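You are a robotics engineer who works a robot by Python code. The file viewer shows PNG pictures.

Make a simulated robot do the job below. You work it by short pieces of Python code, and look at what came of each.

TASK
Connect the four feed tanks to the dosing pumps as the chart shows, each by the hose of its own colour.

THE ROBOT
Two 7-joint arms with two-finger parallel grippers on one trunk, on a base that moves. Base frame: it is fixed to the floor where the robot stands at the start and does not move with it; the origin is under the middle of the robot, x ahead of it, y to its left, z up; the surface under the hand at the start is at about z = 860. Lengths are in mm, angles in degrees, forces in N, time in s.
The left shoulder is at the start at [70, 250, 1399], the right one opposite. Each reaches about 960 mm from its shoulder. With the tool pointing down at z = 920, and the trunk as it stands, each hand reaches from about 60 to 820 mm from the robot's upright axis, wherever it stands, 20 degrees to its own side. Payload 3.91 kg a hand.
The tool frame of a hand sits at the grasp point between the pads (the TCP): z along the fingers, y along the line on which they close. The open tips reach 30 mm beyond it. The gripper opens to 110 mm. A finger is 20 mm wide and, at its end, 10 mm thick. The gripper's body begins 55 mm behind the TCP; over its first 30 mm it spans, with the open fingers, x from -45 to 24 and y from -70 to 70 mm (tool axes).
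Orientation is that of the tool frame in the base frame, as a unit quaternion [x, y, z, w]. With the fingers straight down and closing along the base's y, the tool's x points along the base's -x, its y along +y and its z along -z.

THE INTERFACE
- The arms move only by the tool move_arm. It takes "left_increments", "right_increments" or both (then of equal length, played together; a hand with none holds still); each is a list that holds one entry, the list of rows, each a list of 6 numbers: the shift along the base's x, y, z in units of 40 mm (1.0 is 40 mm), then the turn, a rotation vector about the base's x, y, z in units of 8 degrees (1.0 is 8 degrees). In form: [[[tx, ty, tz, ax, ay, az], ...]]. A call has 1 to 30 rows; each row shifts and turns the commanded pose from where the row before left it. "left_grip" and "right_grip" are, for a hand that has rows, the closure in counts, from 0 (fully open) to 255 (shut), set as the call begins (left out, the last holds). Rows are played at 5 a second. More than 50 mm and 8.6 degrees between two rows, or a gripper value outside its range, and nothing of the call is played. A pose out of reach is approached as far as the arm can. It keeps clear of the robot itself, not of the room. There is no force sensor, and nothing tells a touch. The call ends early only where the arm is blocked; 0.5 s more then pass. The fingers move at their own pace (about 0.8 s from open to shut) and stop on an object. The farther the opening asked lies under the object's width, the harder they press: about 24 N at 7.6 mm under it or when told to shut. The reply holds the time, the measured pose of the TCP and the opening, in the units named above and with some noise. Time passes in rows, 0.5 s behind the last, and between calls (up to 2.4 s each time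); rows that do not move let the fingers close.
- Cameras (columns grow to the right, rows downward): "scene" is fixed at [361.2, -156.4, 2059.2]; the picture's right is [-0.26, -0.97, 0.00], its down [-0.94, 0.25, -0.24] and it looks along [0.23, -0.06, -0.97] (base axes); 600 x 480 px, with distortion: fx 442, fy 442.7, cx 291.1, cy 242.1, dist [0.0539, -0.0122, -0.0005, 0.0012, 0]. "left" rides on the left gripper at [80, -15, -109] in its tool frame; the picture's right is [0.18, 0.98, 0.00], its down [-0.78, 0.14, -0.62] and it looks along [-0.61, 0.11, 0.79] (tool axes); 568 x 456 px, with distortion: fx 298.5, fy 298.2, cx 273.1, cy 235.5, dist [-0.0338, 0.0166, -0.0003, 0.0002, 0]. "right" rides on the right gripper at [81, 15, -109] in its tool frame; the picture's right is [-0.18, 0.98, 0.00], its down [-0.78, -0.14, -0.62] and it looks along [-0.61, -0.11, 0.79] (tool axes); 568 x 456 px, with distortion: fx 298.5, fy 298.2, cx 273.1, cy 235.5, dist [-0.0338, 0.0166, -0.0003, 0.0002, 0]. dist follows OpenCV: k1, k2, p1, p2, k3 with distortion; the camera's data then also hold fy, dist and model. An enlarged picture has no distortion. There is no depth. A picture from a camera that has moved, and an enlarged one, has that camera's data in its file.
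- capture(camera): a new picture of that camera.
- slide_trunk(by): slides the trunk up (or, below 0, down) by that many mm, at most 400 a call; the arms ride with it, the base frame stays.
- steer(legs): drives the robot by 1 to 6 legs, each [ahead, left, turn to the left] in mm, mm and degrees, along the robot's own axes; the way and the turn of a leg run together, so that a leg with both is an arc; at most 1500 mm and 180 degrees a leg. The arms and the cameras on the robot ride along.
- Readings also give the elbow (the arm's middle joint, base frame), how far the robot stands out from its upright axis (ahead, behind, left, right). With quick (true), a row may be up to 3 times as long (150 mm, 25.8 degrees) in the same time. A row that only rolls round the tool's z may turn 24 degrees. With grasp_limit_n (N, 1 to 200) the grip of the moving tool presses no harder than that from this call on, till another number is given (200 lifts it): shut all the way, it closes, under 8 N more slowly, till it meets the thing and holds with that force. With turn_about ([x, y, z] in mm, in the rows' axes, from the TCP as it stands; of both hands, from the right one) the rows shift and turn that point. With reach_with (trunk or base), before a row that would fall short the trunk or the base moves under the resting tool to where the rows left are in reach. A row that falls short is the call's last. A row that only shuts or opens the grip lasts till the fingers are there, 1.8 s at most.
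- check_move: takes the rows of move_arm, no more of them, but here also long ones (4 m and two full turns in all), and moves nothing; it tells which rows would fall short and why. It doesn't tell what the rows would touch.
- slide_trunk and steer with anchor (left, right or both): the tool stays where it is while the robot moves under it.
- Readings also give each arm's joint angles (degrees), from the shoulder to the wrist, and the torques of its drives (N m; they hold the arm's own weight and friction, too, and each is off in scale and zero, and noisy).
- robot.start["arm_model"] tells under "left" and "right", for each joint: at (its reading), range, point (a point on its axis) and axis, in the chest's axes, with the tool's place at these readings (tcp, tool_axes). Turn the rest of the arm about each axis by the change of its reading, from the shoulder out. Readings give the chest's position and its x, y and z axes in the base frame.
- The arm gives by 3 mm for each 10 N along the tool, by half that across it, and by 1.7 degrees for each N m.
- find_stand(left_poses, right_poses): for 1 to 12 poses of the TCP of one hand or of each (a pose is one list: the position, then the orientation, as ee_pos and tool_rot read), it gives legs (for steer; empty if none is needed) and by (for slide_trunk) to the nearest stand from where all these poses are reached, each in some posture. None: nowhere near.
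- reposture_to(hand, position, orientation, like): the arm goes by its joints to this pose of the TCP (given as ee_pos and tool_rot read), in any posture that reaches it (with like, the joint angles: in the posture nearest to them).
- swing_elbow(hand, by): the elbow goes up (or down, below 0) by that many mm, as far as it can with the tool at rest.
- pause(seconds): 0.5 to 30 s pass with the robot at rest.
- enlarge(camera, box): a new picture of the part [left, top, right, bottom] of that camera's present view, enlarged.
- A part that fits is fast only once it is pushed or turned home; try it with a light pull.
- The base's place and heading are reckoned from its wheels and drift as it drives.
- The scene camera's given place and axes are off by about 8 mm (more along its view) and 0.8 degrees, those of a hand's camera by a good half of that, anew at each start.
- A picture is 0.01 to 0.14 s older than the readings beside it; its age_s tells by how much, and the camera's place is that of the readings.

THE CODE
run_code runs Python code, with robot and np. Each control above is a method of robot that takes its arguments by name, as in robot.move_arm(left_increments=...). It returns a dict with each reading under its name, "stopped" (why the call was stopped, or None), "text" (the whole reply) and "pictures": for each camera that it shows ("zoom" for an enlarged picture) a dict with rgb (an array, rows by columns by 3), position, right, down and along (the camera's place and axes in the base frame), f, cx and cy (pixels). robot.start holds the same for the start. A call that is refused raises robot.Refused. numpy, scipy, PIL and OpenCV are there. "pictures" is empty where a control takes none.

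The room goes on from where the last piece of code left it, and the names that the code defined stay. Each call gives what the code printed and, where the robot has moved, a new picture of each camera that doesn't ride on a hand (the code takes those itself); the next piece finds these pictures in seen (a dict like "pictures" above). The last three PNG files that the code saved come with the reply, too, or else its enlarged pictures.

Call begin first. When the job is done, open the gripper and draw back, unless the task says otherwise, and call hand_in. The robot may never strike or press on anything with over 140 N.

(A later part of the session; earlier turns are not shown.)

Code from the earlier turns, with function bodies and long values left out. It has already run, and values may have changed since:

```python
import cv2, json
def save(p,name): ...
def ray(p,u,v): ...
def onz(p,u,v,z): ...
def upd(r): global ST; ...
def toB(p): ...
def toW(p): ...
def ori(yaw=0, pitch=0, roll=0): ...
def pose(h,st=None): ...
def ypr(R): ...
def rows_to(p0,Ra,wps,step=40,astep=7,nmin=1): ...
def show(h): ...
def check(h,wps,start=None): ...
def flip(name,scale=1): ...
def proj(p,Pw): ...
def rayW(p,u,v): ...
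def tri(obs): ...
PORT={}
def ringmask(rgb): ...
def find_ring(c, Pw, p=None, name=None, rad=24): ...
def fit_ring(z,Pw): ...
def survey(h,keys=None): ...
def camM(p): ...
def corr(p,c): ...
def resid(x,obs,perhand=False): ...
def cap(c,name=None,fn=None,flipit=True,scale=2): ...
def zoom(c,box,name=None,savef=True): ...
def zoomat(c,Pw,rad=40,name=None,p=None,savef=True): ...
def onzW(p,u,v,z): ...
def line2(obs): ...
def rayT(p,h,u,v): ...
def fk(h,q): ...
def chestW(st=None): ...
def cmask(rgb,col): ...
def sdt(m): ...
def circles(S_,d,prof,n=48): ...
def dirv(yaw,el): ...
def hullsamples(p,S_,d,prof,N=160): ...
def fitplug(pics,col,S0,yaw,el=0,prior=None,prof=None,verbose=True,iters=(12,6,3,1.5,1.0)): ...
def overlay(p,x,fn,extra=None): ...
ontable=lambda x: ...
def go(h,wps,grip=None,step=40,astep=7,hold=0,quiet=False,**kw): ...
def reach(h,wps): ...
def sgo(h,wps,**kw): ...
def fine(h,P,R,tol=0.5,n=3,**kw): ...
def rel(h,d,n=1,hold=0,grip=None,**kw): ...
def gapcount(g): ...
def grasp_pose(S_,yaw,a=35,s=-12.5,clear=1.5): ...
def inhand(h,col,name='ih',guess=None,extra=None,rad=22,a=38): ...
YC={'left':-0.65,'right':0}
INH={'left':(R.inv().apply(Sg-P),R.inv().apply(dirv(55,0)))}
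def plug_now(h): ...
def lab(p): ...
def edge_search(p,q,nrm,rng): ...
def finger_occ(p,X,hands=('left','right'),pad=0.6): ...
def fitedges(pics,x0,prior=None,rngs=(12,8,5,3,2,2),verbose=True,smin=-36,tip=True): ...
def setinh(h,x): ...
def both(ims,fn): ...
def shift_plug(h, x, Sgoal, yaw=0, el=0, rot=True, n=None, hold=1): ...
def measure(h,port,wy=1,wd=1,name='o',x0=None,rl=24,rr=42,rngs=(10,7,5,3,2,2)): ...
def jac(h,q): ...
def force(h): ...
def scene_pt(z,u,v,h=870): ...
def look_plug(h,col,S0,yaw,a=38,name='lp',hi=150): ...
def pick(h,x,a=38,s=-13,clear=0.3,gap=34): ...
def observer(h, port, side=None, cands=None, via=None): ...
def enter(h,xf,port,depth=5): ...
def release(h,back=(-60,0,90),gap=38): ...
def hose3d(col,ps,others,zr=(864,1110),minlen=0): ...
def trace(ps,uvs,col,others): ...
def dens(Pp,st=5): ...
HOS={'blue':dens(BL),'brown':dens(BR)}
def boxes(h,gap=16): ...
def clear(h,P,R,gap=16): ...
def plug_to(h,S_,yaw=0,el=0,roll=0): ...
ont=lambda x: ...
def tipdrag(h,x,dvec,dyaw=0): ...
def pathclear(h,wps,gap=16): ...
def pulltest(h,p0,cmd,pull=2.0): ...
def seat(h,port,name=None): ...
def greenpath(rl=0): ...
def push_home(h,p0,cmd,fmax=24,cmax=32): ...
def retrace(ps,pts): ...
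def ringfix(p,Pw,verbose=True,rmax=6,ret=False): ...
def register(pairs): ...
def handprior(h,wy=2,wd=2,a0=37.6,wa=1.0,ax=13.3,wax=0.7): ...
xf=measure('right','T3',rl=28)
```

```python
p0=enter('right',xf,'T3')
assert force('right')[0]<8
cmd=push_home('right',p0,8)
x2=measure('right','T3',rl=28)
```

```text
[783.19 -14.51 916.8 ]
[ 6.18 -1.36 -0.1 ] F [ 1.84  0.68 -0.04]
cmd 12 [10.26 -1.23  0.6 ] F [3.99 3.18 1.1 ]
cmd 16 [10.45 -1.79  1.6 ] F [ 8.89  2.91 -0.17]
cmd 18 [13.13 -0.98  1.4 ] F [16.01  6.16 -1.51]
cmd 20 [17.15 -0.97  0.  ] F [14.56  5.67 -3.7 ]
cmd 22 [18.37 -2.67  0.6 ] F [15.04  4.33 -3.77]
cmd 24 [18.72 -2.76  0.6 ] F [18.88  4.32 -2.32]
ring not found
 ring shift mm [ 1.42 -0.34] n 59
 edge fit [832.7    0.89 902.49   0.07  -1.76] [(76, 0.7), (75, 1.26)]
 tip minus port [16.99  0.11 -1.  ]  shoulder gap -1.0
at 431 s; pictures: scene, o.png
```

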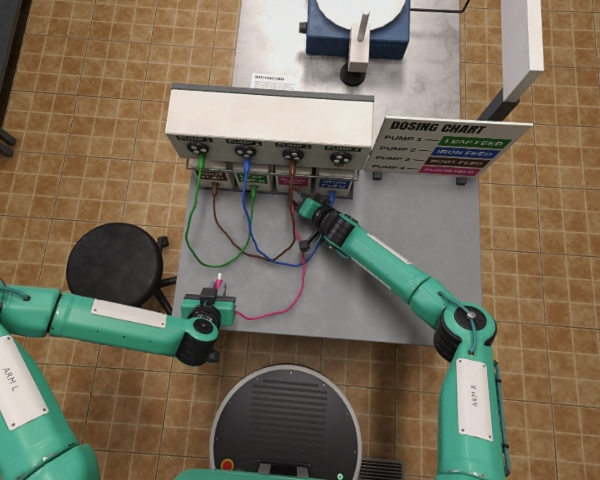

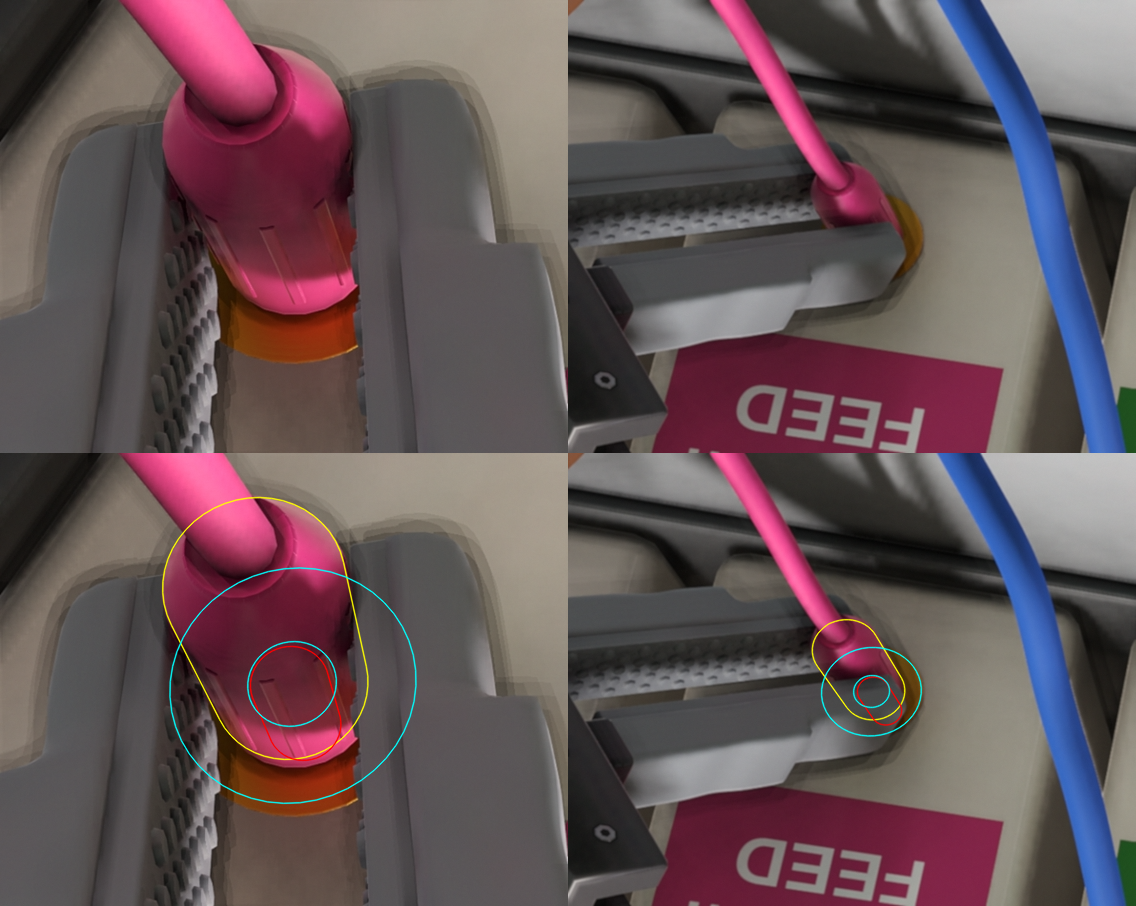

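```python
rel('right',[1.2,0,0],n=2,hold=1); cmd+=1.2; print(pose('right')[0]-p0,force('right'))
ok=pulltest('right',p0,cmd); print(ok)
if ok:
    rel('right',[-1.5,0,0],grip=gapcount(32),hold=2)
    P_,R_=pose('right')
    wr=[(P_+[-10,-19,17],R_),(P_+[-25,-62,62],R_),(P_+[-60,-150,120],R_)]
    pathclear('right',wr,32); sgo('right',wr,step=15)
    cap('right','r13')
    both([seat('right','T3'),seat('left','T3')],'o.png')
```

```text
[18.81 -2.72  0.6 ] [20.38  2.5  -2.45]
neutral [18.65 -2.57  0.7 ] F [8.22 3.23 0.32]
pull [18.59 -2.38  0.6 ] F [1.7  2.55 1.46]
push [18.81 -2.72  0.9 ] F [21.28  4.3   1.01]
rest [18.68 -2.66  0.7 ] F [12.25  4.3  -0.38]
True
{'blue': (11, 'body', 0.1), 'brown': (5, 'cam', 0.1), 'green': (86, 'fing', 0.1), 'table': (32, 'body', 0.1), 'face': (27, 'body', 0.1)}
right W [ 744.3 -166.  1037.1] ypr [ 0.5 38.4 49.9] gap 31.8 q [62.2, 42.9, -89.8, 90.6, -134.0, 13.2, -92.6] elbow [ 386. -539. 1257.] t 440.7
 edge fit [830.63   0.78 903.07   0.04   0.11] [(94, 0.44)]
T3 gap 1.07
 edge fit [831.11   0.81 903.1   -0.18   0.43] [(89, 0.74)]
T3 gap 0.59
at 441 s; pictures: scene, r13.png, o.png
```

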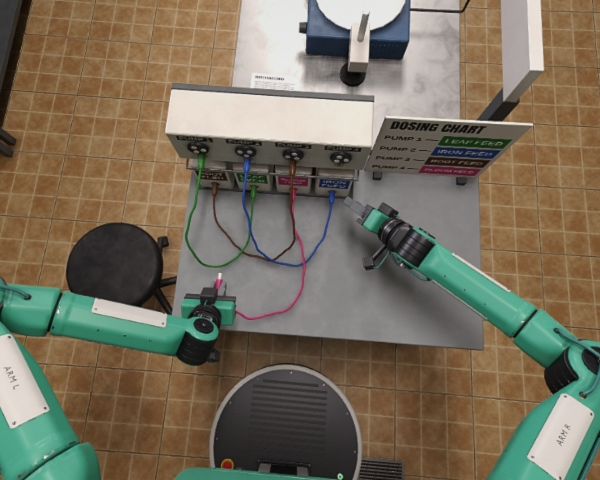

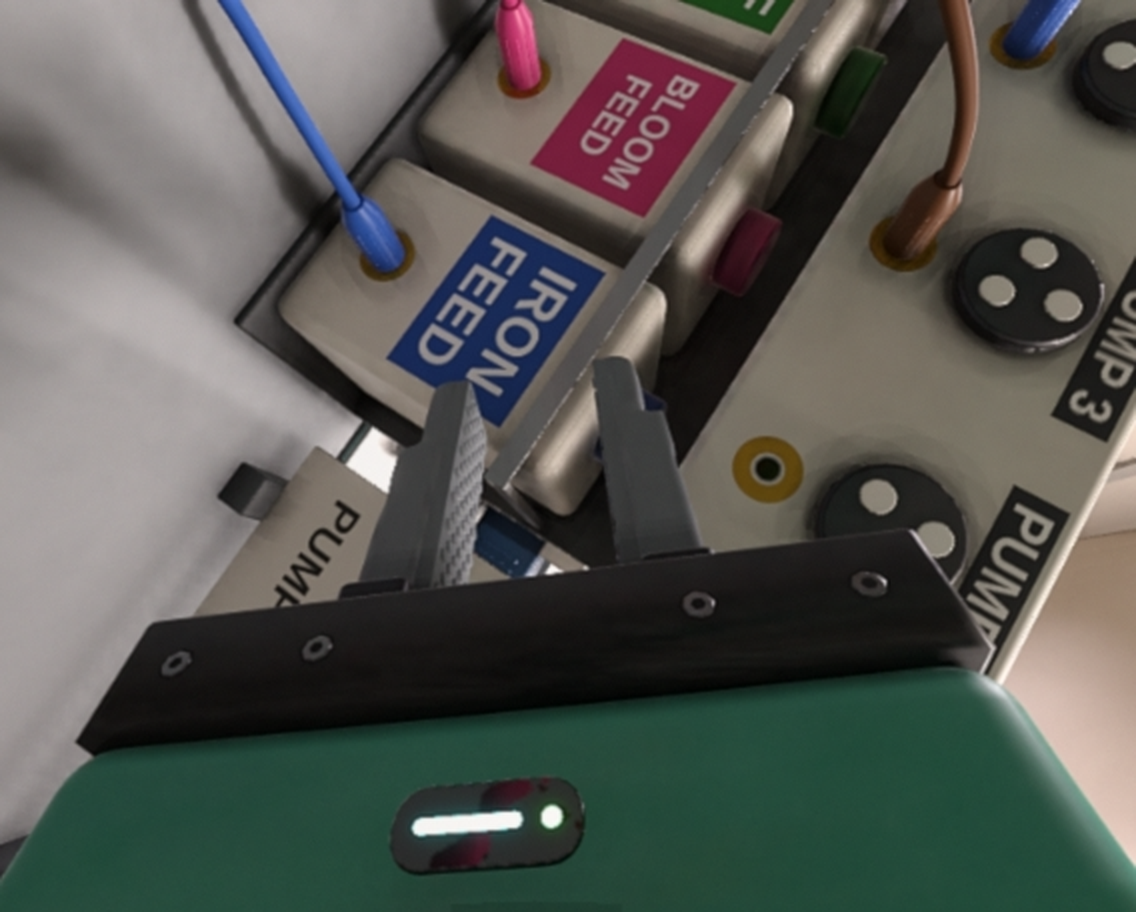

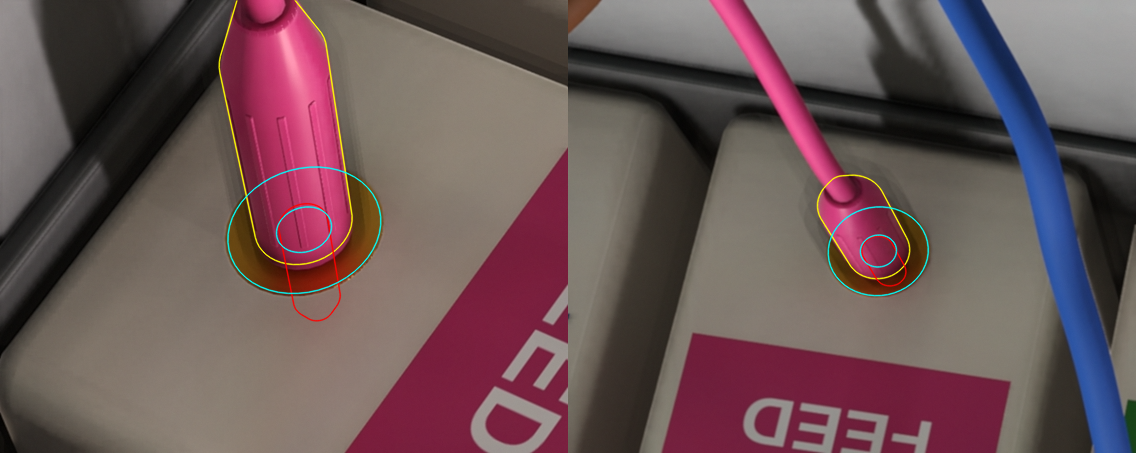

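```python
for wr in [[([690,-260,1090],ori(0,45,20)),([640,-400,1150],ori(10,40))],[([690,-260,1090],ori(-10,40,20)),([640,-400,1150],ori(0,35))]]:
    if reach('right',wr): break
sgo('right',wr,step=25,astep=4)
h='left'; INH[h]=(np.array([-10.3,-0.65,37.8]),np.array([-0.79,0,0.613]))
P4=PORT['P4']
wp=[plug_to(h,[510,30,1100],15),plug_to(h,[550,-100,1150],20),plug_to(h,[680,-135,1140],10),plug_to(h,P4-[54,0,0],0)]
pathclear(h,wp); assert reach(h,wp+[plug_to(h,P4+[10,0,0],0)])
sgo(h,wp,step=20,astep=4,hold=1)
```

```text
right W [ 639.5 -400.3 1151.7] ypr [ 9.8 39.9  0.2] gap 31.8 q [77.5, 73.9, -91.7, 117.5, -128.5, 48.3, -132.4] elbow [ 239. -656. 1368.] t 444.3
{'blue': (141, 'fing', 0.1), 'brown': (86, 'fing', 4.0), 'green': (158, 'fing', 0.1), 'table': (203, 'cam', 0.1), 'face': (80, 'body', 4.0)}
left W [ 746.  -104.  1109.8] ypr [-0.4 37.9  0.2] gap 14.4 q [90.8, 4.1, -112.5, 80.7, -127.0, 64.3, -86.6] elbow [ 522.  227. 1398.] t 452.0
at 452 s; pictures: scene
```

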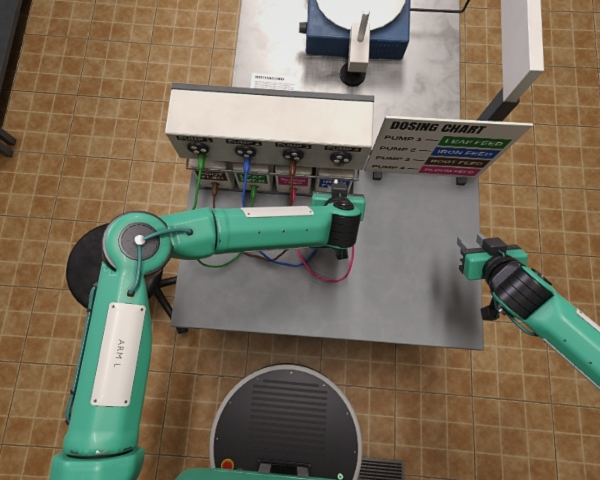

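```python
wo=observer('right','P4',cands=[(55,52,220),(50,52,220),(45,52,220),(40,52,220)])
sgo('right',wo,grip=0,hold=2,step=25,astep=4)
cap('right','r14')
xf=measure('left','P4',rl=30); setinh('left',xf)
```

```text
observer 50 52 [ 664. -267. 1127.]
right W [ 662.7 -267.2 1126.5] ypr [50.  52.   0.3] gap 109.8 q [111.6, 51.2, -144.7, 108.8, -103.8, -1.6, -164.4] elbow [ 361. -586. 1476.] t 455.9
 ring shift mm [0.96 1.1 ] n 74
 ring shift mm [ 0.03 -0.6 ] n 240
 edge fit [ 777.7  -103.63 1086.17   -0.65    0.73] [(93, 1.12), (10, 0.32), (65, 0.91), (30, 1.31)]
 tip minus port [-38.     5.09  -2.03]  shoulder gap 54.0
 in hand S [-10.36   0.56  38.11] d [-0.8 -0.   0.6] a 37.1
at 456 s; pictures: scene, r14.png, o.png
```

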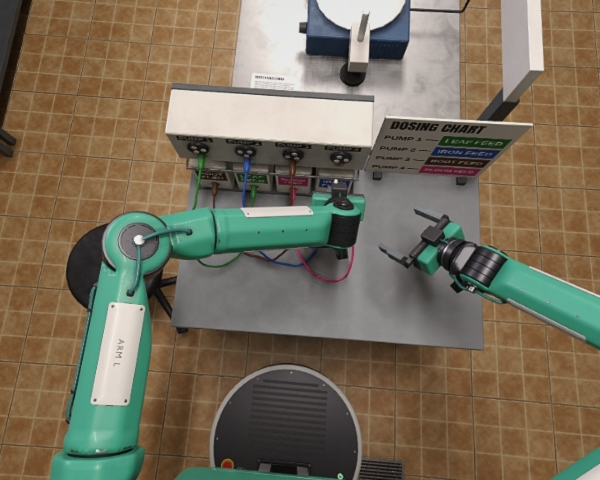

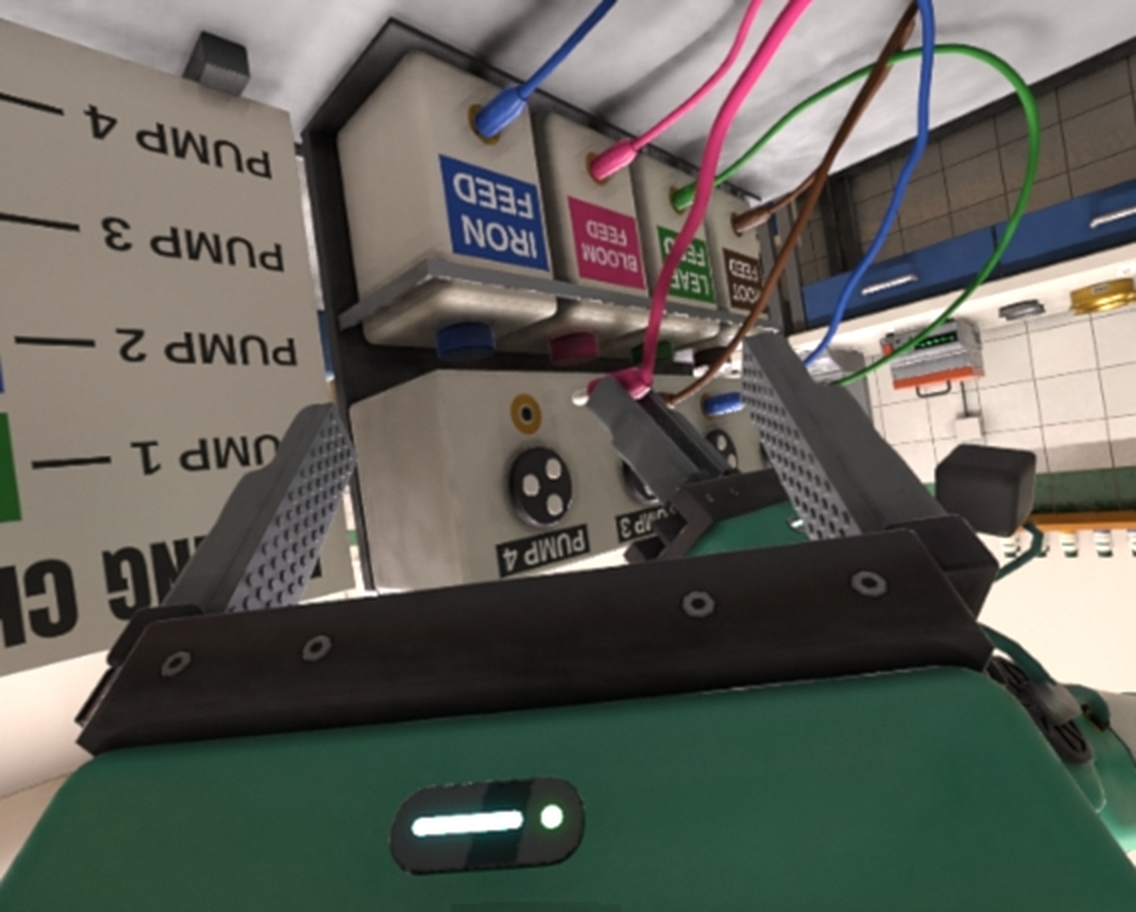

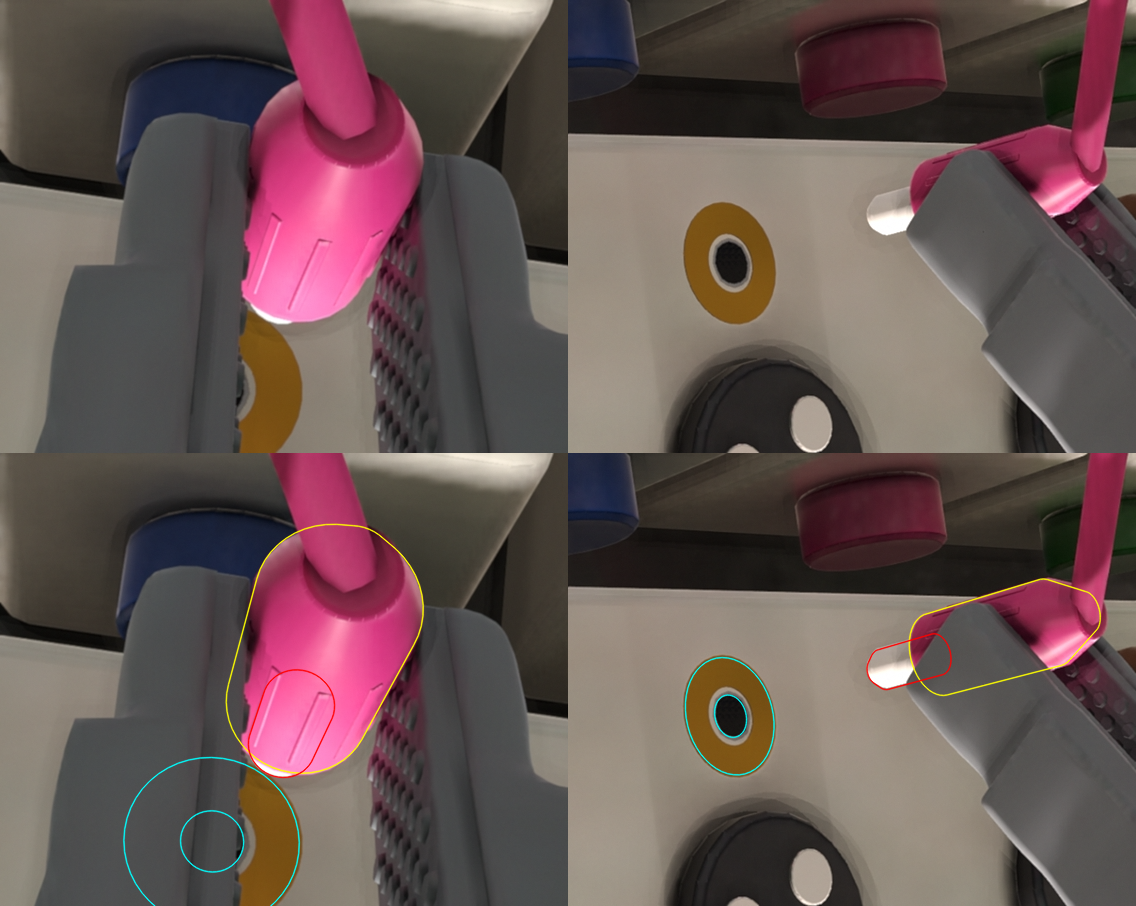

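```python
S0=np.array([720,-109,1088.]); ims=[]
def snap():
    z=zoomat('right',plug_now('left')[:3]-[45,0,25],75,savef=False); ims.append(cv2.resize(z['rgb'][::-1,::-1].copy(),(426,340),interpolation=cv2.INTER_AREA))
sgo('right',([640,-300,1127],ori(48,52)),step=20)
sgo('left',plug_to('left',S0,0),step=20,hold=2); snap()
for rl in (-50,35):
    w_=[plug_to('left',S0,0,roll=rl)]
    if pathclear('left',w_)>15 and reach('left',w_):
        sgo('left',w_,astep=4,hold=3); snap()
sgo('left',plug_to('left',S0,0),astep=4,hold=3); snap()
both(ims,'o.png')
```

```text
right W [ 638.9 -300.3 1125.5] ypr [48.2 51.9 -0.1] gap 109.8 q [113.9, 57.7, -146.9, 112.2, -105.0, -0.3, -166.8] elbow [ 326. -612. 1477.] t 456.9
left W [ 688.2 -109.9 1113.2] ypr [ 0.6 37.5 -0.2] gap 14.4 q [91.5, 4.9, -111.8, 90.7, -128.8, 70.7, -78.7] elbow [ 522.  232. 1405.] t 458.4
{'blue': (123, 'body', 1.0), 'brown': (66, 'body', 1.0), 'green': (223, 'body2', 1.0), 'table': (217, 'body', 1.0), 'face': (136, 'body', 0.9)}
left W [ 688.5  -92.  1102.6] ypr [  0.1  37.  -50.1] gap 14.4 q [70.7, 25.9, -95.6, 100.2, -161.1, 36.3, -54.0] elbow [ 471.  380. 1276.] t 461.7
{'blue': (134, 'body', 0.1), 'brown': (76, 'body', 0.1), 'green': (235, 'body', 0.1), 'table': (225, 'body', 0.1), 'face': (136, 'body', 0.8)}
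left W [ 687.5 -124.8 1108.2] ypr [ 0.5 37.2 35.3] gap 14.4 q [93.4, -13.7, -121.6, 72.8, -116.9, 90.6, -98.1] elbow [ 505.  107. 1415.] t 466.9
left W [ 687.1 -110.4 1113.2] ypr [ 0.3 37.   0.1] gap 14.4 q [92.5, 4.2, -113.3, 90.3, -127.6, 69.4, -78.5] elbow [ 524.  227. 1409.] t 469.4
at 469 s; pictures: scene, o.png
```

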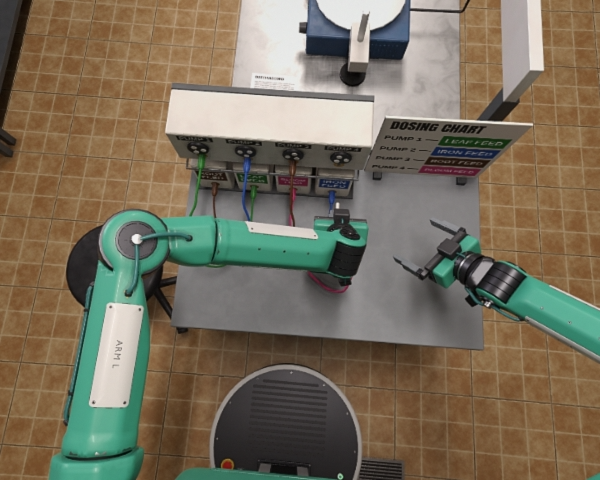

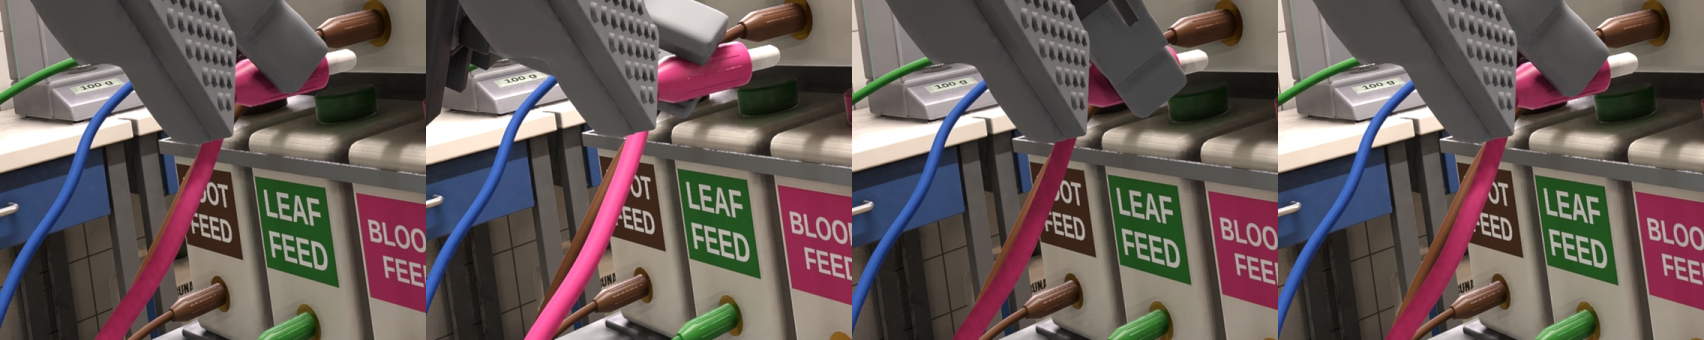

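```python
S0=np.array([700,-109,1088.]); ims=[]
wo=[([600,-300,1100],ori(55,50))]
if not reach('right',wo): wo=[([580,-290,1100],ori(48,52))]
sgo('right',wo,step=20)
sgo('left',plug_to('left',S0,0),step=20,hold=2); snap()
for el in (35,-25):
    w_=[plug_to('left',S0,0,el=el)]
    if pathclear('left',w_)>15 and reach('left',w_):
        sgo('left',w_,astep=4,hold=3); snap()
sgo('left',plug_to('left',S0,0),astep=4,hold=3); snap()
both(ims,'o.png')
```

```text
right hand would fall short: row 1 (row 1: joint 3, 5 at its end (1 is at the shoulder); short by 23.0 mm and 4.0 degrees; another posture of the arm reaches the last pose; with reach_with the robot looks for a place from which the rows are in reach)
right W [ 581.  -289.3 1101.6] ypr [48.2 51.9 -0.1] gap 109.8 q [93.1, 70.1, -123.9, 120.4, -126.9, 11.8, -156.6] elbow [ 265. -648. 1394.] t 470.8
left W [ 669.4 -110.8 1110.8] ypr [ 0.3 37.3 -0.1] gap 14.4 q [93.0, 4.7, -113.3, 93.9, -128.4, 71.1, -75.9] elbow [ 522.  231. 1410.] t 471.6
{'blue': (182, 'cam', 1.0), 'brown': (94, 'fing', 0.8), 'green': (272, 'fing', 1.0), 'table': (159, 'cam', 1.0), 'face': (161, 'body', 0.1)}
left W [ 660.7 -110.3 1092. ] ypr [-0.1 72.3 -0. ] gap 14.4 q [88.8, -3.8, -129.2, 95.8, -164.7, 88.7, -49.4] elbow [ 520.  177. 1385.] t 474.3
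{'blue': (191, 'fing', 0.1), 'brown': (95, 'fing', 0.1), 'green': (275, 'fing', 0.1), 'table': (177, 'cam', 0.1), 'face': (113, 'body', 1.0)}
left W [ 682.3 -107.9 1121.2] ypr [ 0.5 12.4  0.1] gap 14.4 q [92.0, 4.2, -108.2, 79.2, -97.3, 69.9, -100.8] elbow [ 524.  228. 1419.] t 478.2
left W [ 669.9 -110.  1111.9] ypr [ 0.2 36.6  0.2] gap 14.4 q [94.5, 3.0, -116.9, 92.8, -126.6, 68.1, -74.1] elbow [ 523.  220. 1433.] t 480.3
at 480 s; pictures: scene, o.png
```

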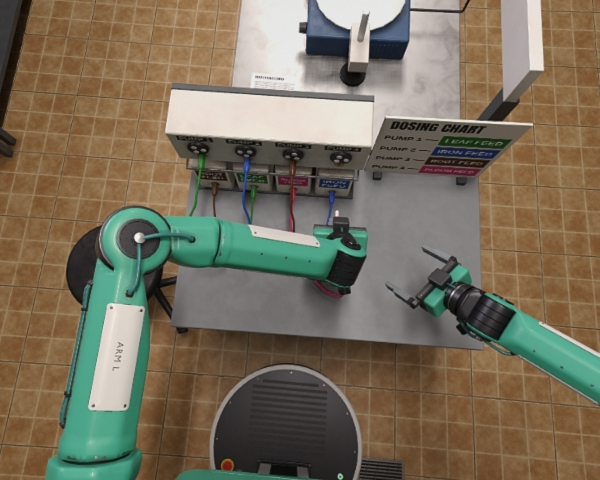

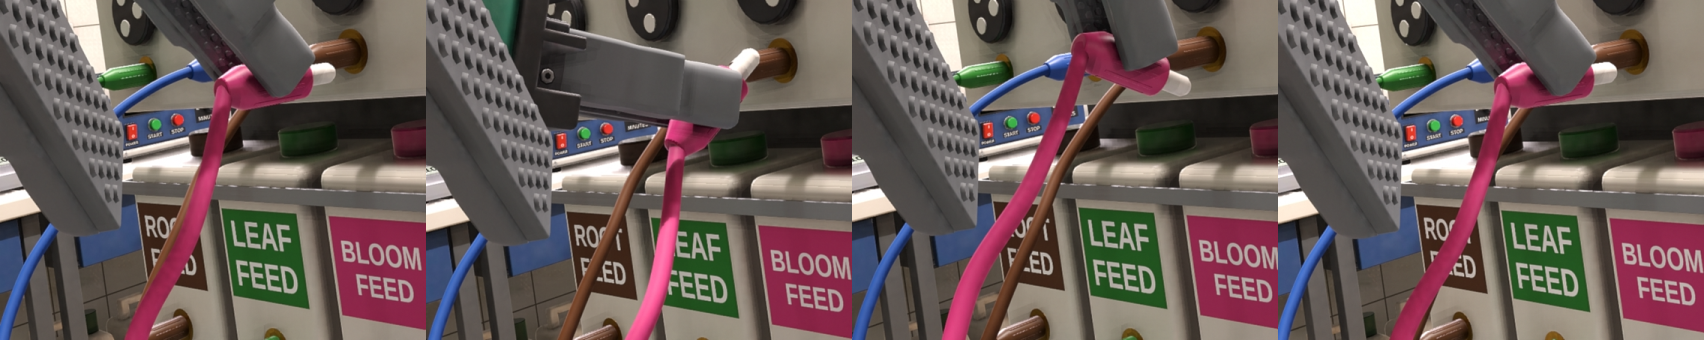

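```python
S0=np.array([660,-125,1110.]); ims=[]
def snap():
    z=zoomat('right',plug_now('left')[:3]-[45,0,35],80,savef=False); ims.append(cv2.resize(z['rgb'][::-1,::-1].copy(),(426,340),interpolation=cv2.INTER_AREA))
sgo('right',([545,-330,1115],ori(48,52)),step=20)
sgo('left',plug_to('left',S0,0),step=20,hold=1)
for seq in [(-45,-85),(-45,0),(30,65),(30,0)]:
    w_=[plug_to('left',S0,0,roll=rl) for rl in seq]
    if pathclear('left',w_)>15 and reach('left',w_):
        sgo('left',w_,astep=5,hold=5); snap()
both(ims,'o.png')
```

```text
right W [ 543.  -330.4 1114.8] ypr [47.7 52.1 -0.1] gap 109.8 q [106.4, 76.8, -140.2, 123.4, -115.5, 7.8, -171.2] elbow [ 215. -668. 1423.] t 481.4
left W [ 628.2 -127.2 1132.8] ypr [ 0.3 37.1  0.3] gap 14.4 q [96.4, 1.4, -115.2, 98.4, -125.8, 73.2, -69.6] elbow [ 522.  211. 1445.] t 482.7
{'blue': (134, 'body2', 2.0), 'brown': (74, 'body', 2.0), 'green': (226, 'wrist', 2.0), 'table': (197, 'body', 2.0), 'face': (196, 'body', 0.7)}
left W [ 628.1  -99.2 1114.1] ypr [  1.6  35.8 -85.3] gap 14.4 q [23.2, 19.8, -50.2, 103.8, -154.3, 16.4, -87.5] elbow [ 288.  342. 1065.] t 487.5
{'blue': (137, 'body', 0.1), 'brown': (80, 'body', 0.1), 'green': (233, 'wrist', 0.1), 'table': (202, 'body', 0.1), 'face': (196, 'body', 0.9)}
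left W [ 629.3 -126.7 1135.8] ypr [ 0.4 37.2  0.1] gap 14.4 q [71.1, 6.7, -88.1, 98.4, -145.9, 93.0, -89.6] elbow [ 502.  243. 1282.] t 492.4
{'blue': (220, 'fing', 1.8), 'brown': (140, 'fing', 0.1), 'green': (318, 'fing', 0.1), 'table': (218, 'body', 2.0), 'face': (196, 'body', 0.1)}
left W [ 627.5 -145.6 1118.9] ypr [-0.3 36.8 63.6] gap 14.4 q [85.1, -23.4, -122.7, 65.2, -124.4, 115.1, -113.2] elbow [ 479.   48. 1370.] t 496.3
{'blue': (219, 'fing', 0.1), 'brown': (139, 'fing', 1.8), 'green': (317, 'fing', 1.8), 'table': (223, 'body', 0.1), 'face': (196, 'body', 0.9)}
left W [ 628.4 -126.  1135.2] ypr [ 0.4 37.4 -0.1] gap 14.4 q [83.2, 6.0, -101.0, 98.8, -136.2, 84.8, -79.3] elbow [ 522.  243. 1356.] t 500.0
at 500 s; pictures: scene, o.png
```

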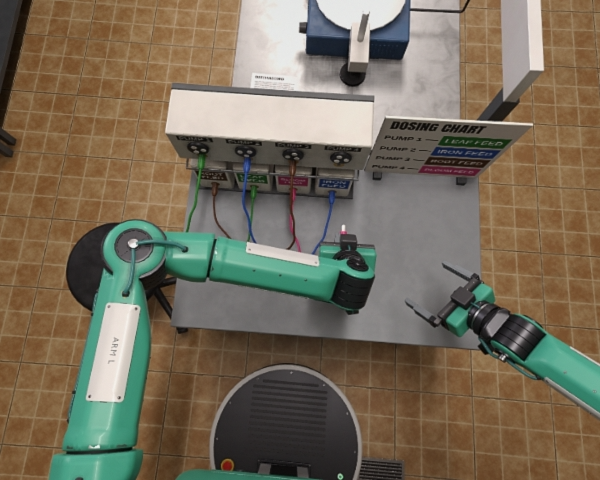

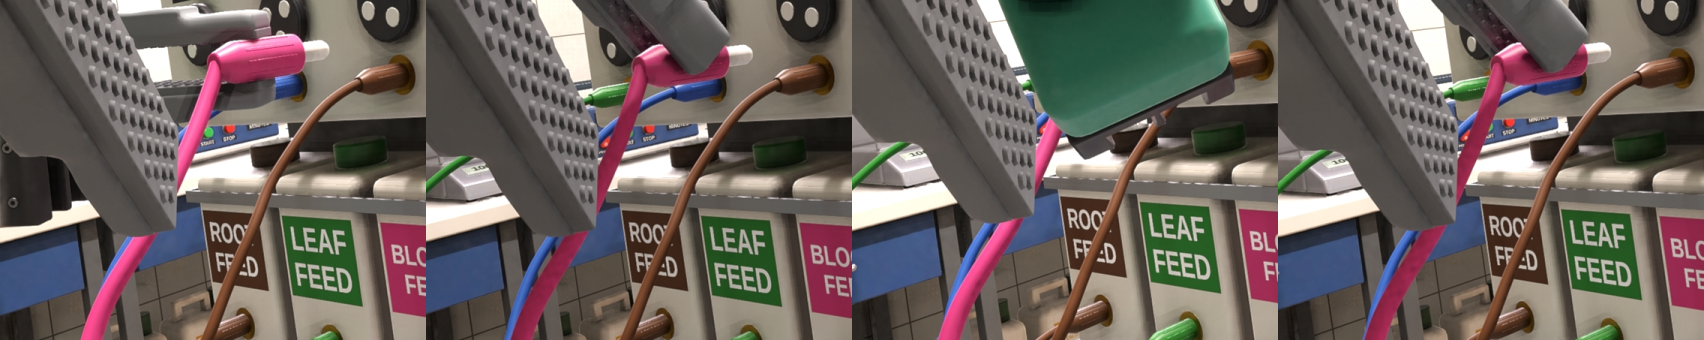

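```python
sgo('left',[plug_to('left',[730,-115,1095],0),plug_to('left',P4-[50,0,0],0)],step=20,hold=1)
wo=observer('right','P4',cands=[(50,52,220),(45,52,220),(40,52,220)])
sgo('right',wo,hold=2,step=20,astep=4)
xf=measure('left','P4',rl=30); setinh('left',xf)
```

```text
left W [ 750.  -109.2 1108.7] ypr [ 0.1 37.1  0.1] gap 14.4 q [82.6, 5.3, -100.9, 78.5, -133.4, 71.0, -93.8] elbow [ 520.  238. 1349.] t 502.0
observer 50 52 [ 664. -267. 1127.]
right W [ 664.6 -265.8 1124.2] ypr [49.9 52.1 -0.1] gap 109.8 q [109.2, 52.3, -141.5, 108.3, -113.7, 0.2, -156.1] elbow [ 356. -588. 1469.] t 504.3
 ring shift mm [1.1  0.17] n 92
 ring shift mm [1.23 0.52] n 240
 edge fit [ 780.99 -109.35 1085.21   -0.31   -0.16] [(100, 0.58), (9, 0.33), (60, 0.43), (30, 0.9)]
 tip minus port [-34.71  -0.54  -3.24]  shoulder gap 50.7
 in hand S [-10.74  -0.56  37.44] d [-0.8  -0.01  0.6 ] a 37.2
at 504 s; pictures: scene, o.png
```

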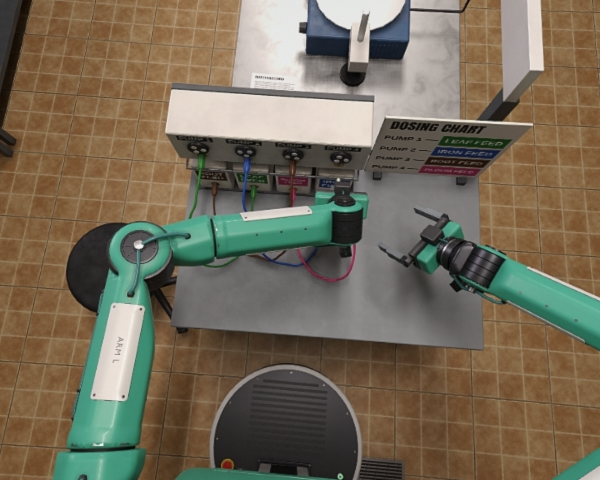

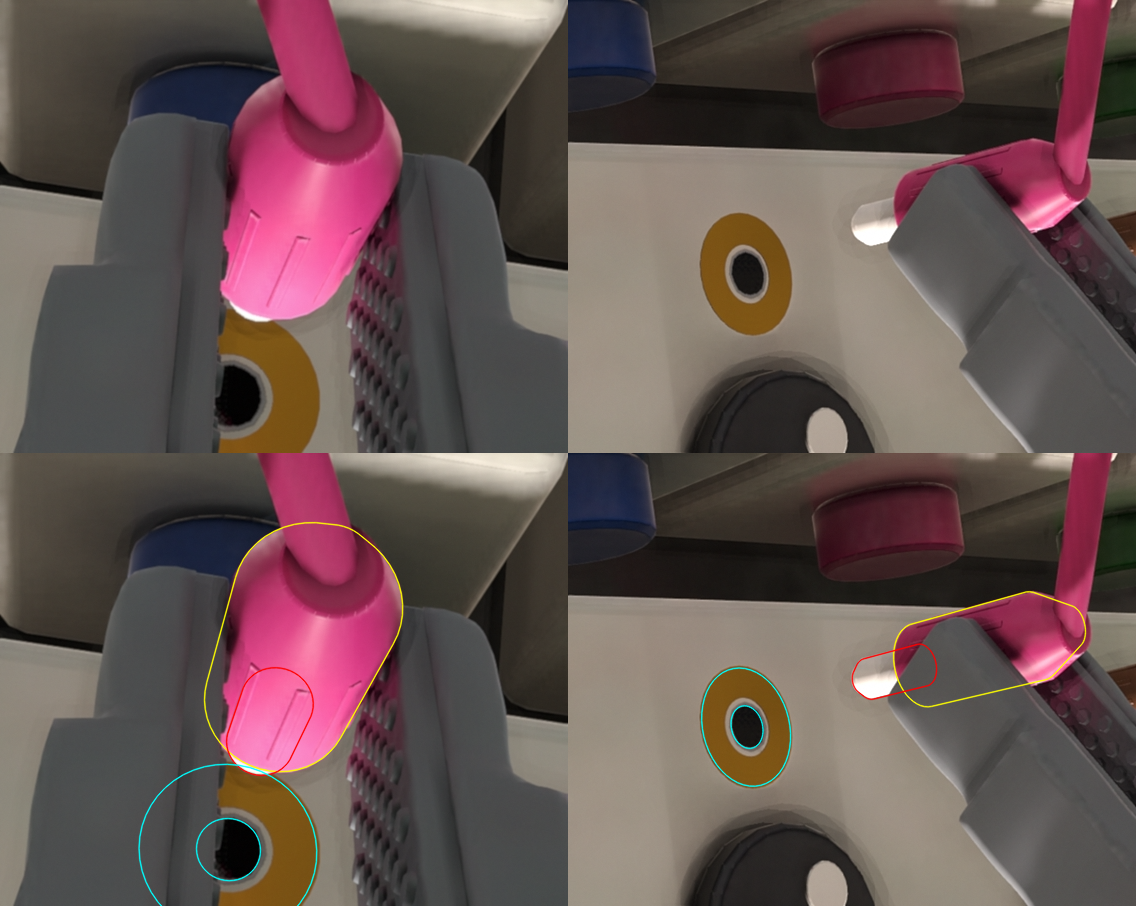

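```python
shift_plug('left',xf,P4-[23,0,0],rot=False)
xf=measure('left','P4',rl=28); setinh('left',xf)
```

```text
left W [ 777.  -108.9 1112.2] ypr [ 0.6 36.9  0.2] gap 14.4 q [82.9, 3.9, -100.4, 73.2, -131.8, 69.2, -97.0] elbow [ 519.  227. 1350.] t 506.7
 ring shift mm [1.18 0.48] n 81
 ring shift mm [1.19 0.67] n 212
 edge fit [ 806.91 -108.75 1087.7     0.12   -0.08] [(94, 0.85), (10, 0.51), (66, 0.41), (23, 1.15)]
 tip minus port [-8.79  0.19 -0.72]  shoulder gap 24.8
 in hand S [-9.2  -0.28 37.57] d [-0.8  -0.01  0.6 ] a 37.0
at 507 s; pictures: scene, o.png
```

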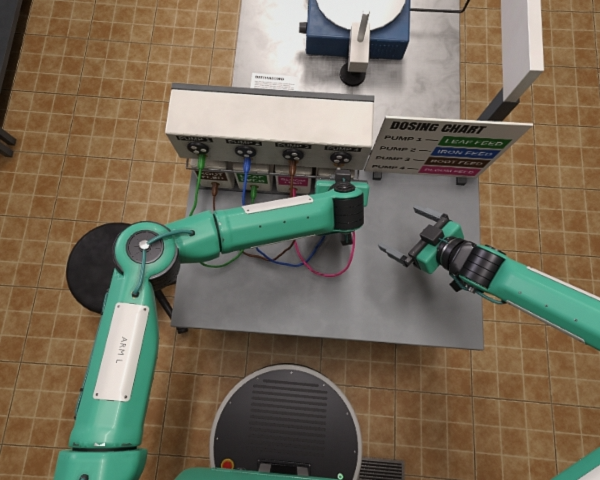

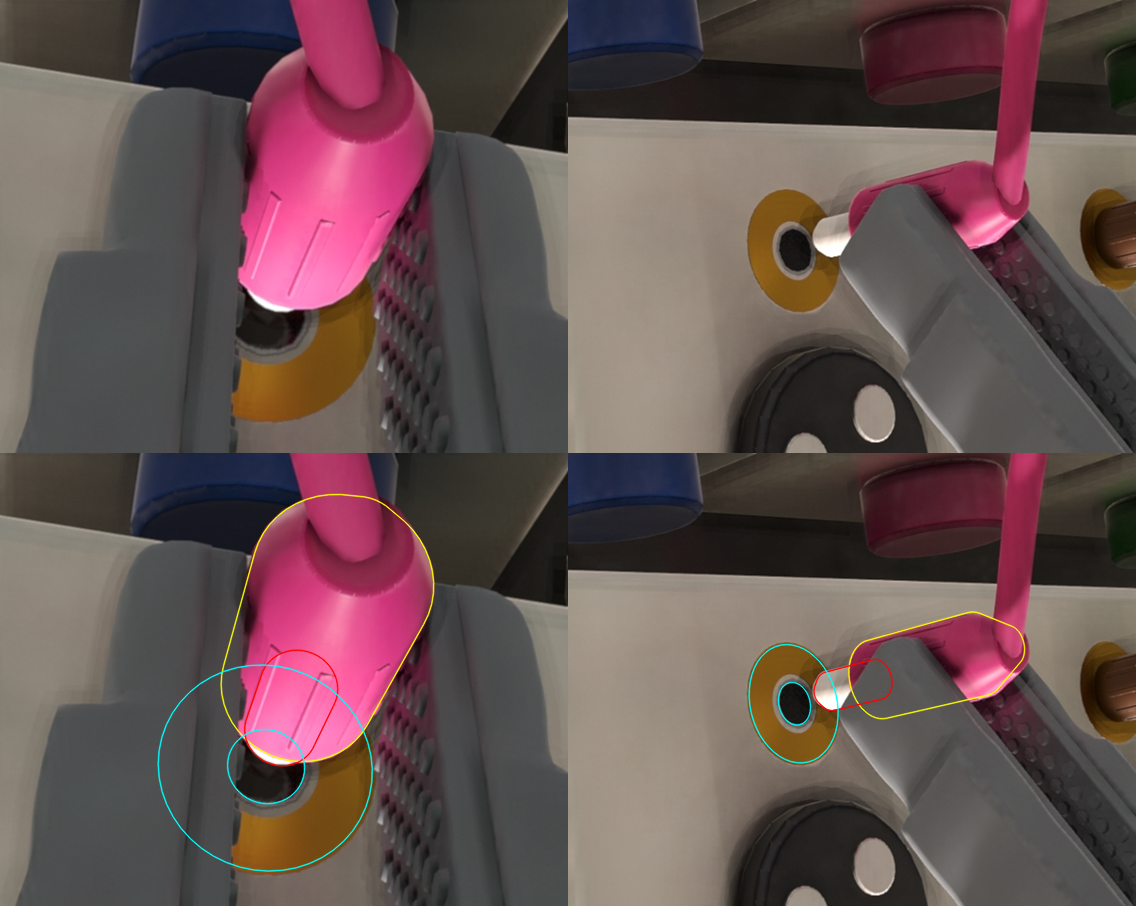

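```python
p0=enter('left',xf,'P4')
assert force('left')[0]<8
cmd=push_home('left',p0,8)
x2=measure('left','P4',rl=28)
```

```text
[ 783.33 -108.9  1113.6 ]
[ 5.34  0.15 -0.2 ] F [ 2.71 -1.18 -2.65]
cmd 12 [ 9.3  -0.29 -0.8 ] F [ 2.58 -1.11 -2.36]
cmd 16 [12.43 -0.48  1.5 ] F [ 6.99 -2.17 -1.42]
cmd 18 [12.21 -0.45 -0.1 ] F [ 9.36 -2.77 -1.18]
cmd 20 [14.65 -1.09 -0.8 ] F [12.22 -3.18 -1.01]
cmd 22 [16.8  -1.19  0.2 ] F [11.36 -4.61 -1.25]
cmd 24 [17.78 -0.65  0.2 ] F [13.18 -4.2  -1.24]
cmd 26 [17.78 -0.65  0.2 ] F [17.13 -5.06 -2.87]
ring not found
 ring shift mm [1.08 0.25] n 39
 edge fit [ 830.57 -107.94 1088.12    0.16   -1.77] [(75, 0.56), (70, 0.78)]
 tip minus port [14.87  1.   -0.77]  shoulder gap 1.1
at 514 s; pictures: scene, o.png
```

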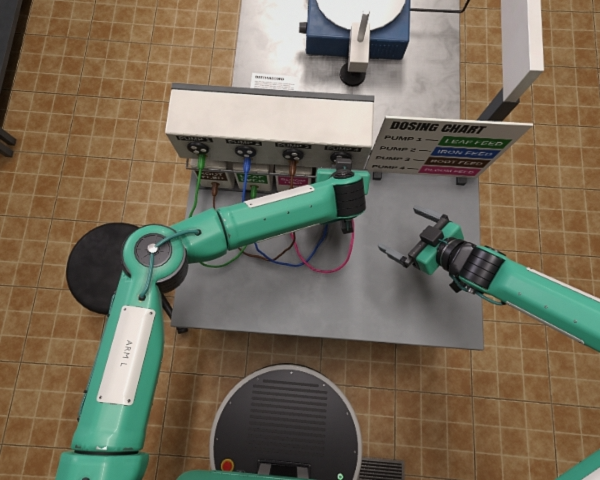

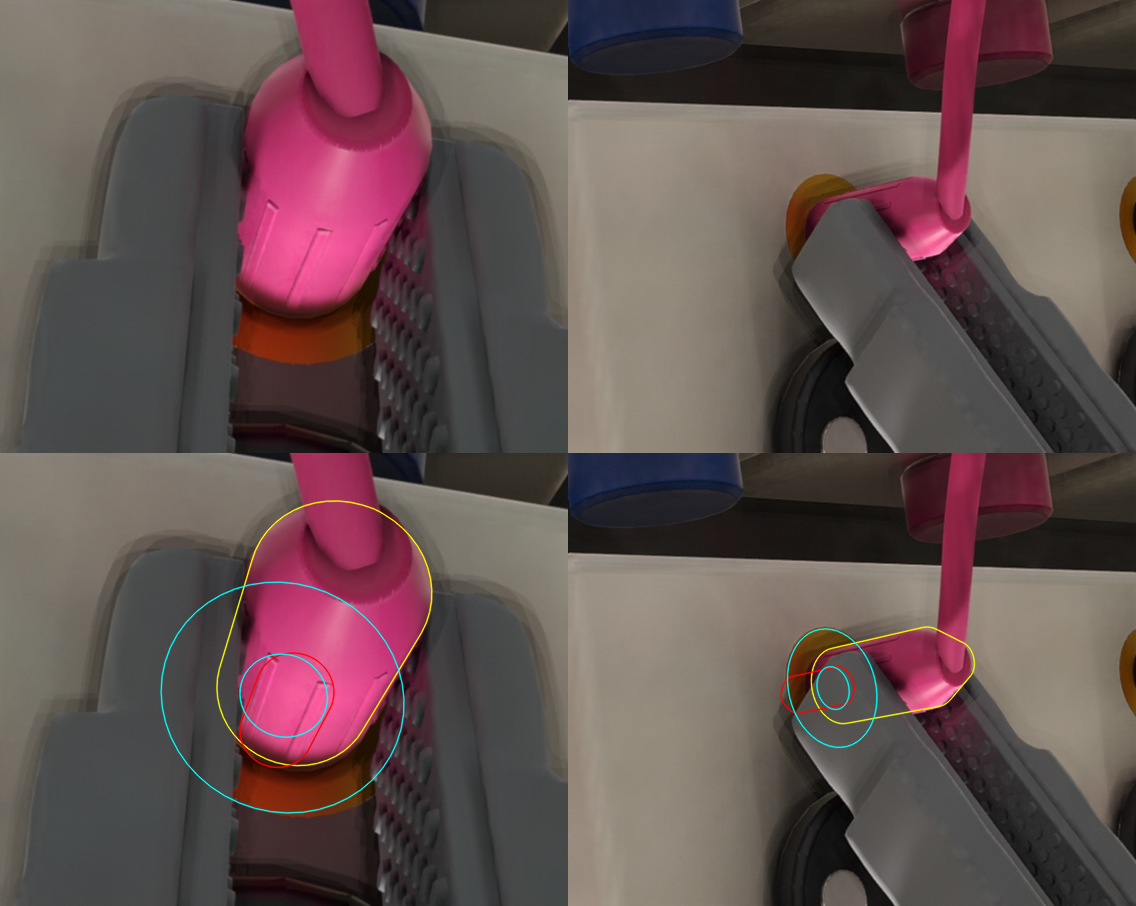

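```python
rel('left',[1.5,0,0],n=2,hold=1); cmd+=1.5; print(pose('left')[0]-p0,force('left'))
ok=pulltest('left',p0,cmd,pull=1.5); print(ok)
if ok:
    release('left',back=(-70,0,95))
    sgo('left',([600,100,1260],ori(0,30)))
    both([seat('right','P4'),seat('right','P3')],'o.png')
    both([seat('right','T4'),seat('right','T3')],'o2.png')
```

```text
[17.91 -0.71  0.2 ] [21.18 -7.72 -3.06]
neutral [16.61 -0.63  0.4 ] F [-3.19 -0.6  -2.98]
pull [16.51 -0.34  0.3 ] F [-7.08  1.82 -1.29]
push [17.99 -0.04  0.5 ] F [17.14 -4.48 -0.64]
rest [17.84  0.11  0.1 ] F [ 2.31  0.25 -1.42]
False
at 518 s; pictures: scene
```

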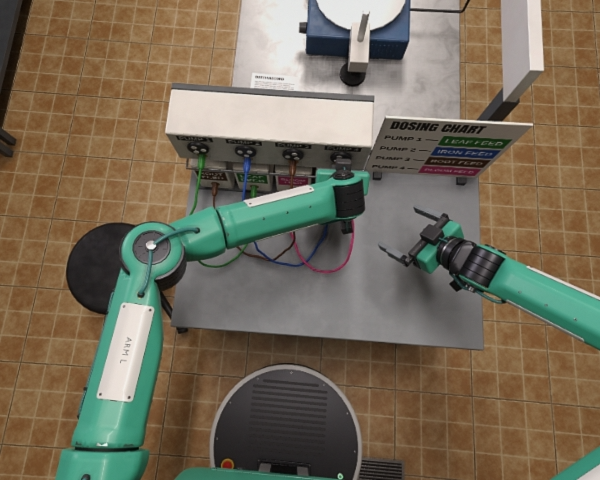

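```python
release('left',back=(-70,0,95))
sgo('left',([600,100,1260],ori(0,30)))
both([seat('right','P4'),seat('right','P3')],'o.png')
both([seat('right','T4'),seat('right','T3')],'o2.png')
```

```text
left W [ 731.4 -106.7 1206.9] ypr [ 0.6 37.   0.1] gap 38.4 q [89.4, 7.5, -95.7, 86.0, -127.5, 79.2, -94.7] elbow [ 521.  251. 1401.] t 521.0
left W [ 601.4   99.4 1259.8] ypr [-0.1 30.   0.2] gap 38.4 q [94.0, 40.9, -91.1, 124.2, -116.7, 86.8, -95.1] elbow [ 443.  466. 1427.] t 523.0
 edge fit [ 830.66 -108.91 1088.47    0.01   -0.76] [(93, 1.12)]
P4 gap 1.04
 edge fit [ 830.58    0.8  1088.55   -0.11    1.61] [(119, 0.39)]
P3 gap 1.12
 edge fit [ 830.03 -108.91  903.12    0.06   -0.07] [(93, 0.9)]
T4 gap 1.67
 edge fit [830.73   0.8  903.03   0.01   0.77] [(97, 0.54)]
T3 gap 0.97
at 523 s; pictures: scene, o.png, o2.png
```

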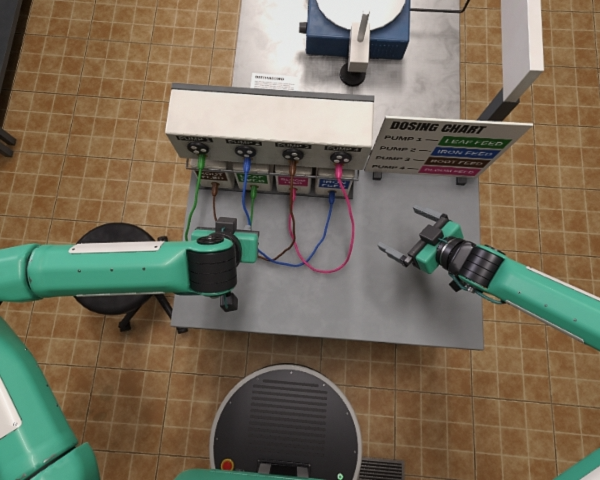

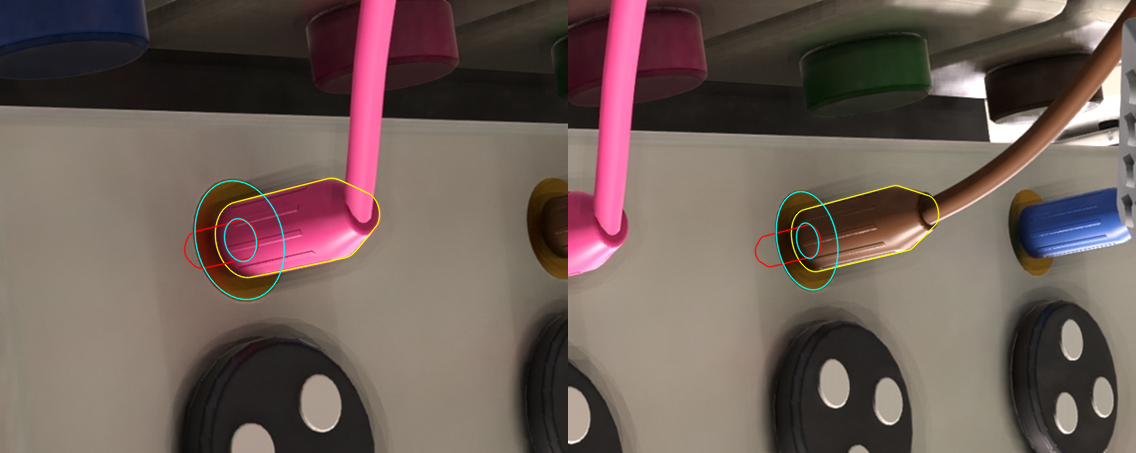

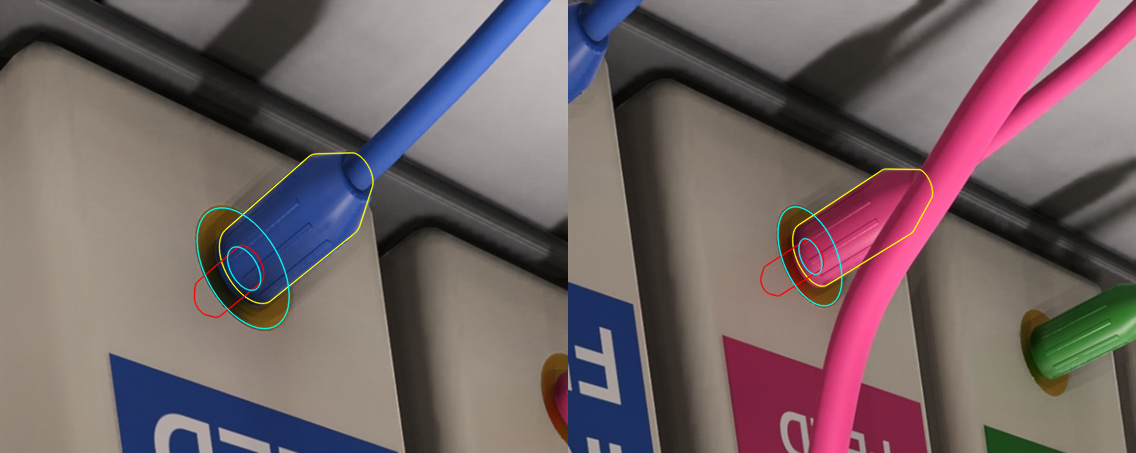

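```python
PK=np.array([[831,-109,1088],[795,-109,1088],[785,-125,1020],[750,-145,950],[690,-140,900],[610,-110,870],[610,-60,870],[680,-15,875],[795,1,903],[831,1,903.]]); HOS['pink']=dens(PK)
for yw,pt,P_ in [(80,45,[805,-285,970]),(75,45,[800,-285,970]),(70,45,[800,-285,970]),(65,45,[800,-290,970])]:
    wo=[([700,-320,1060],ori(50,52)),(P_,ori(yw,pt))]
    ok=reach('right',wo); P_=np.array(P_,float)
    cs=P_+ori(yw,pt).apply(np.array([[a,b_,c_] for a in (-45,24) for b_ in (-70,70) for c_ in (-85,-55)]+[[a,b_,30] for a in (-10,10) for b_ in (-65,65)]))
    print(yw,ok,cs.max(0),cs.min(0))
    if ok: break
```

```text
80 True [ 873.92 -245.86 1061.92] [ 722.68 -373.06  941.72]
at 523 s; pictures: scene
```

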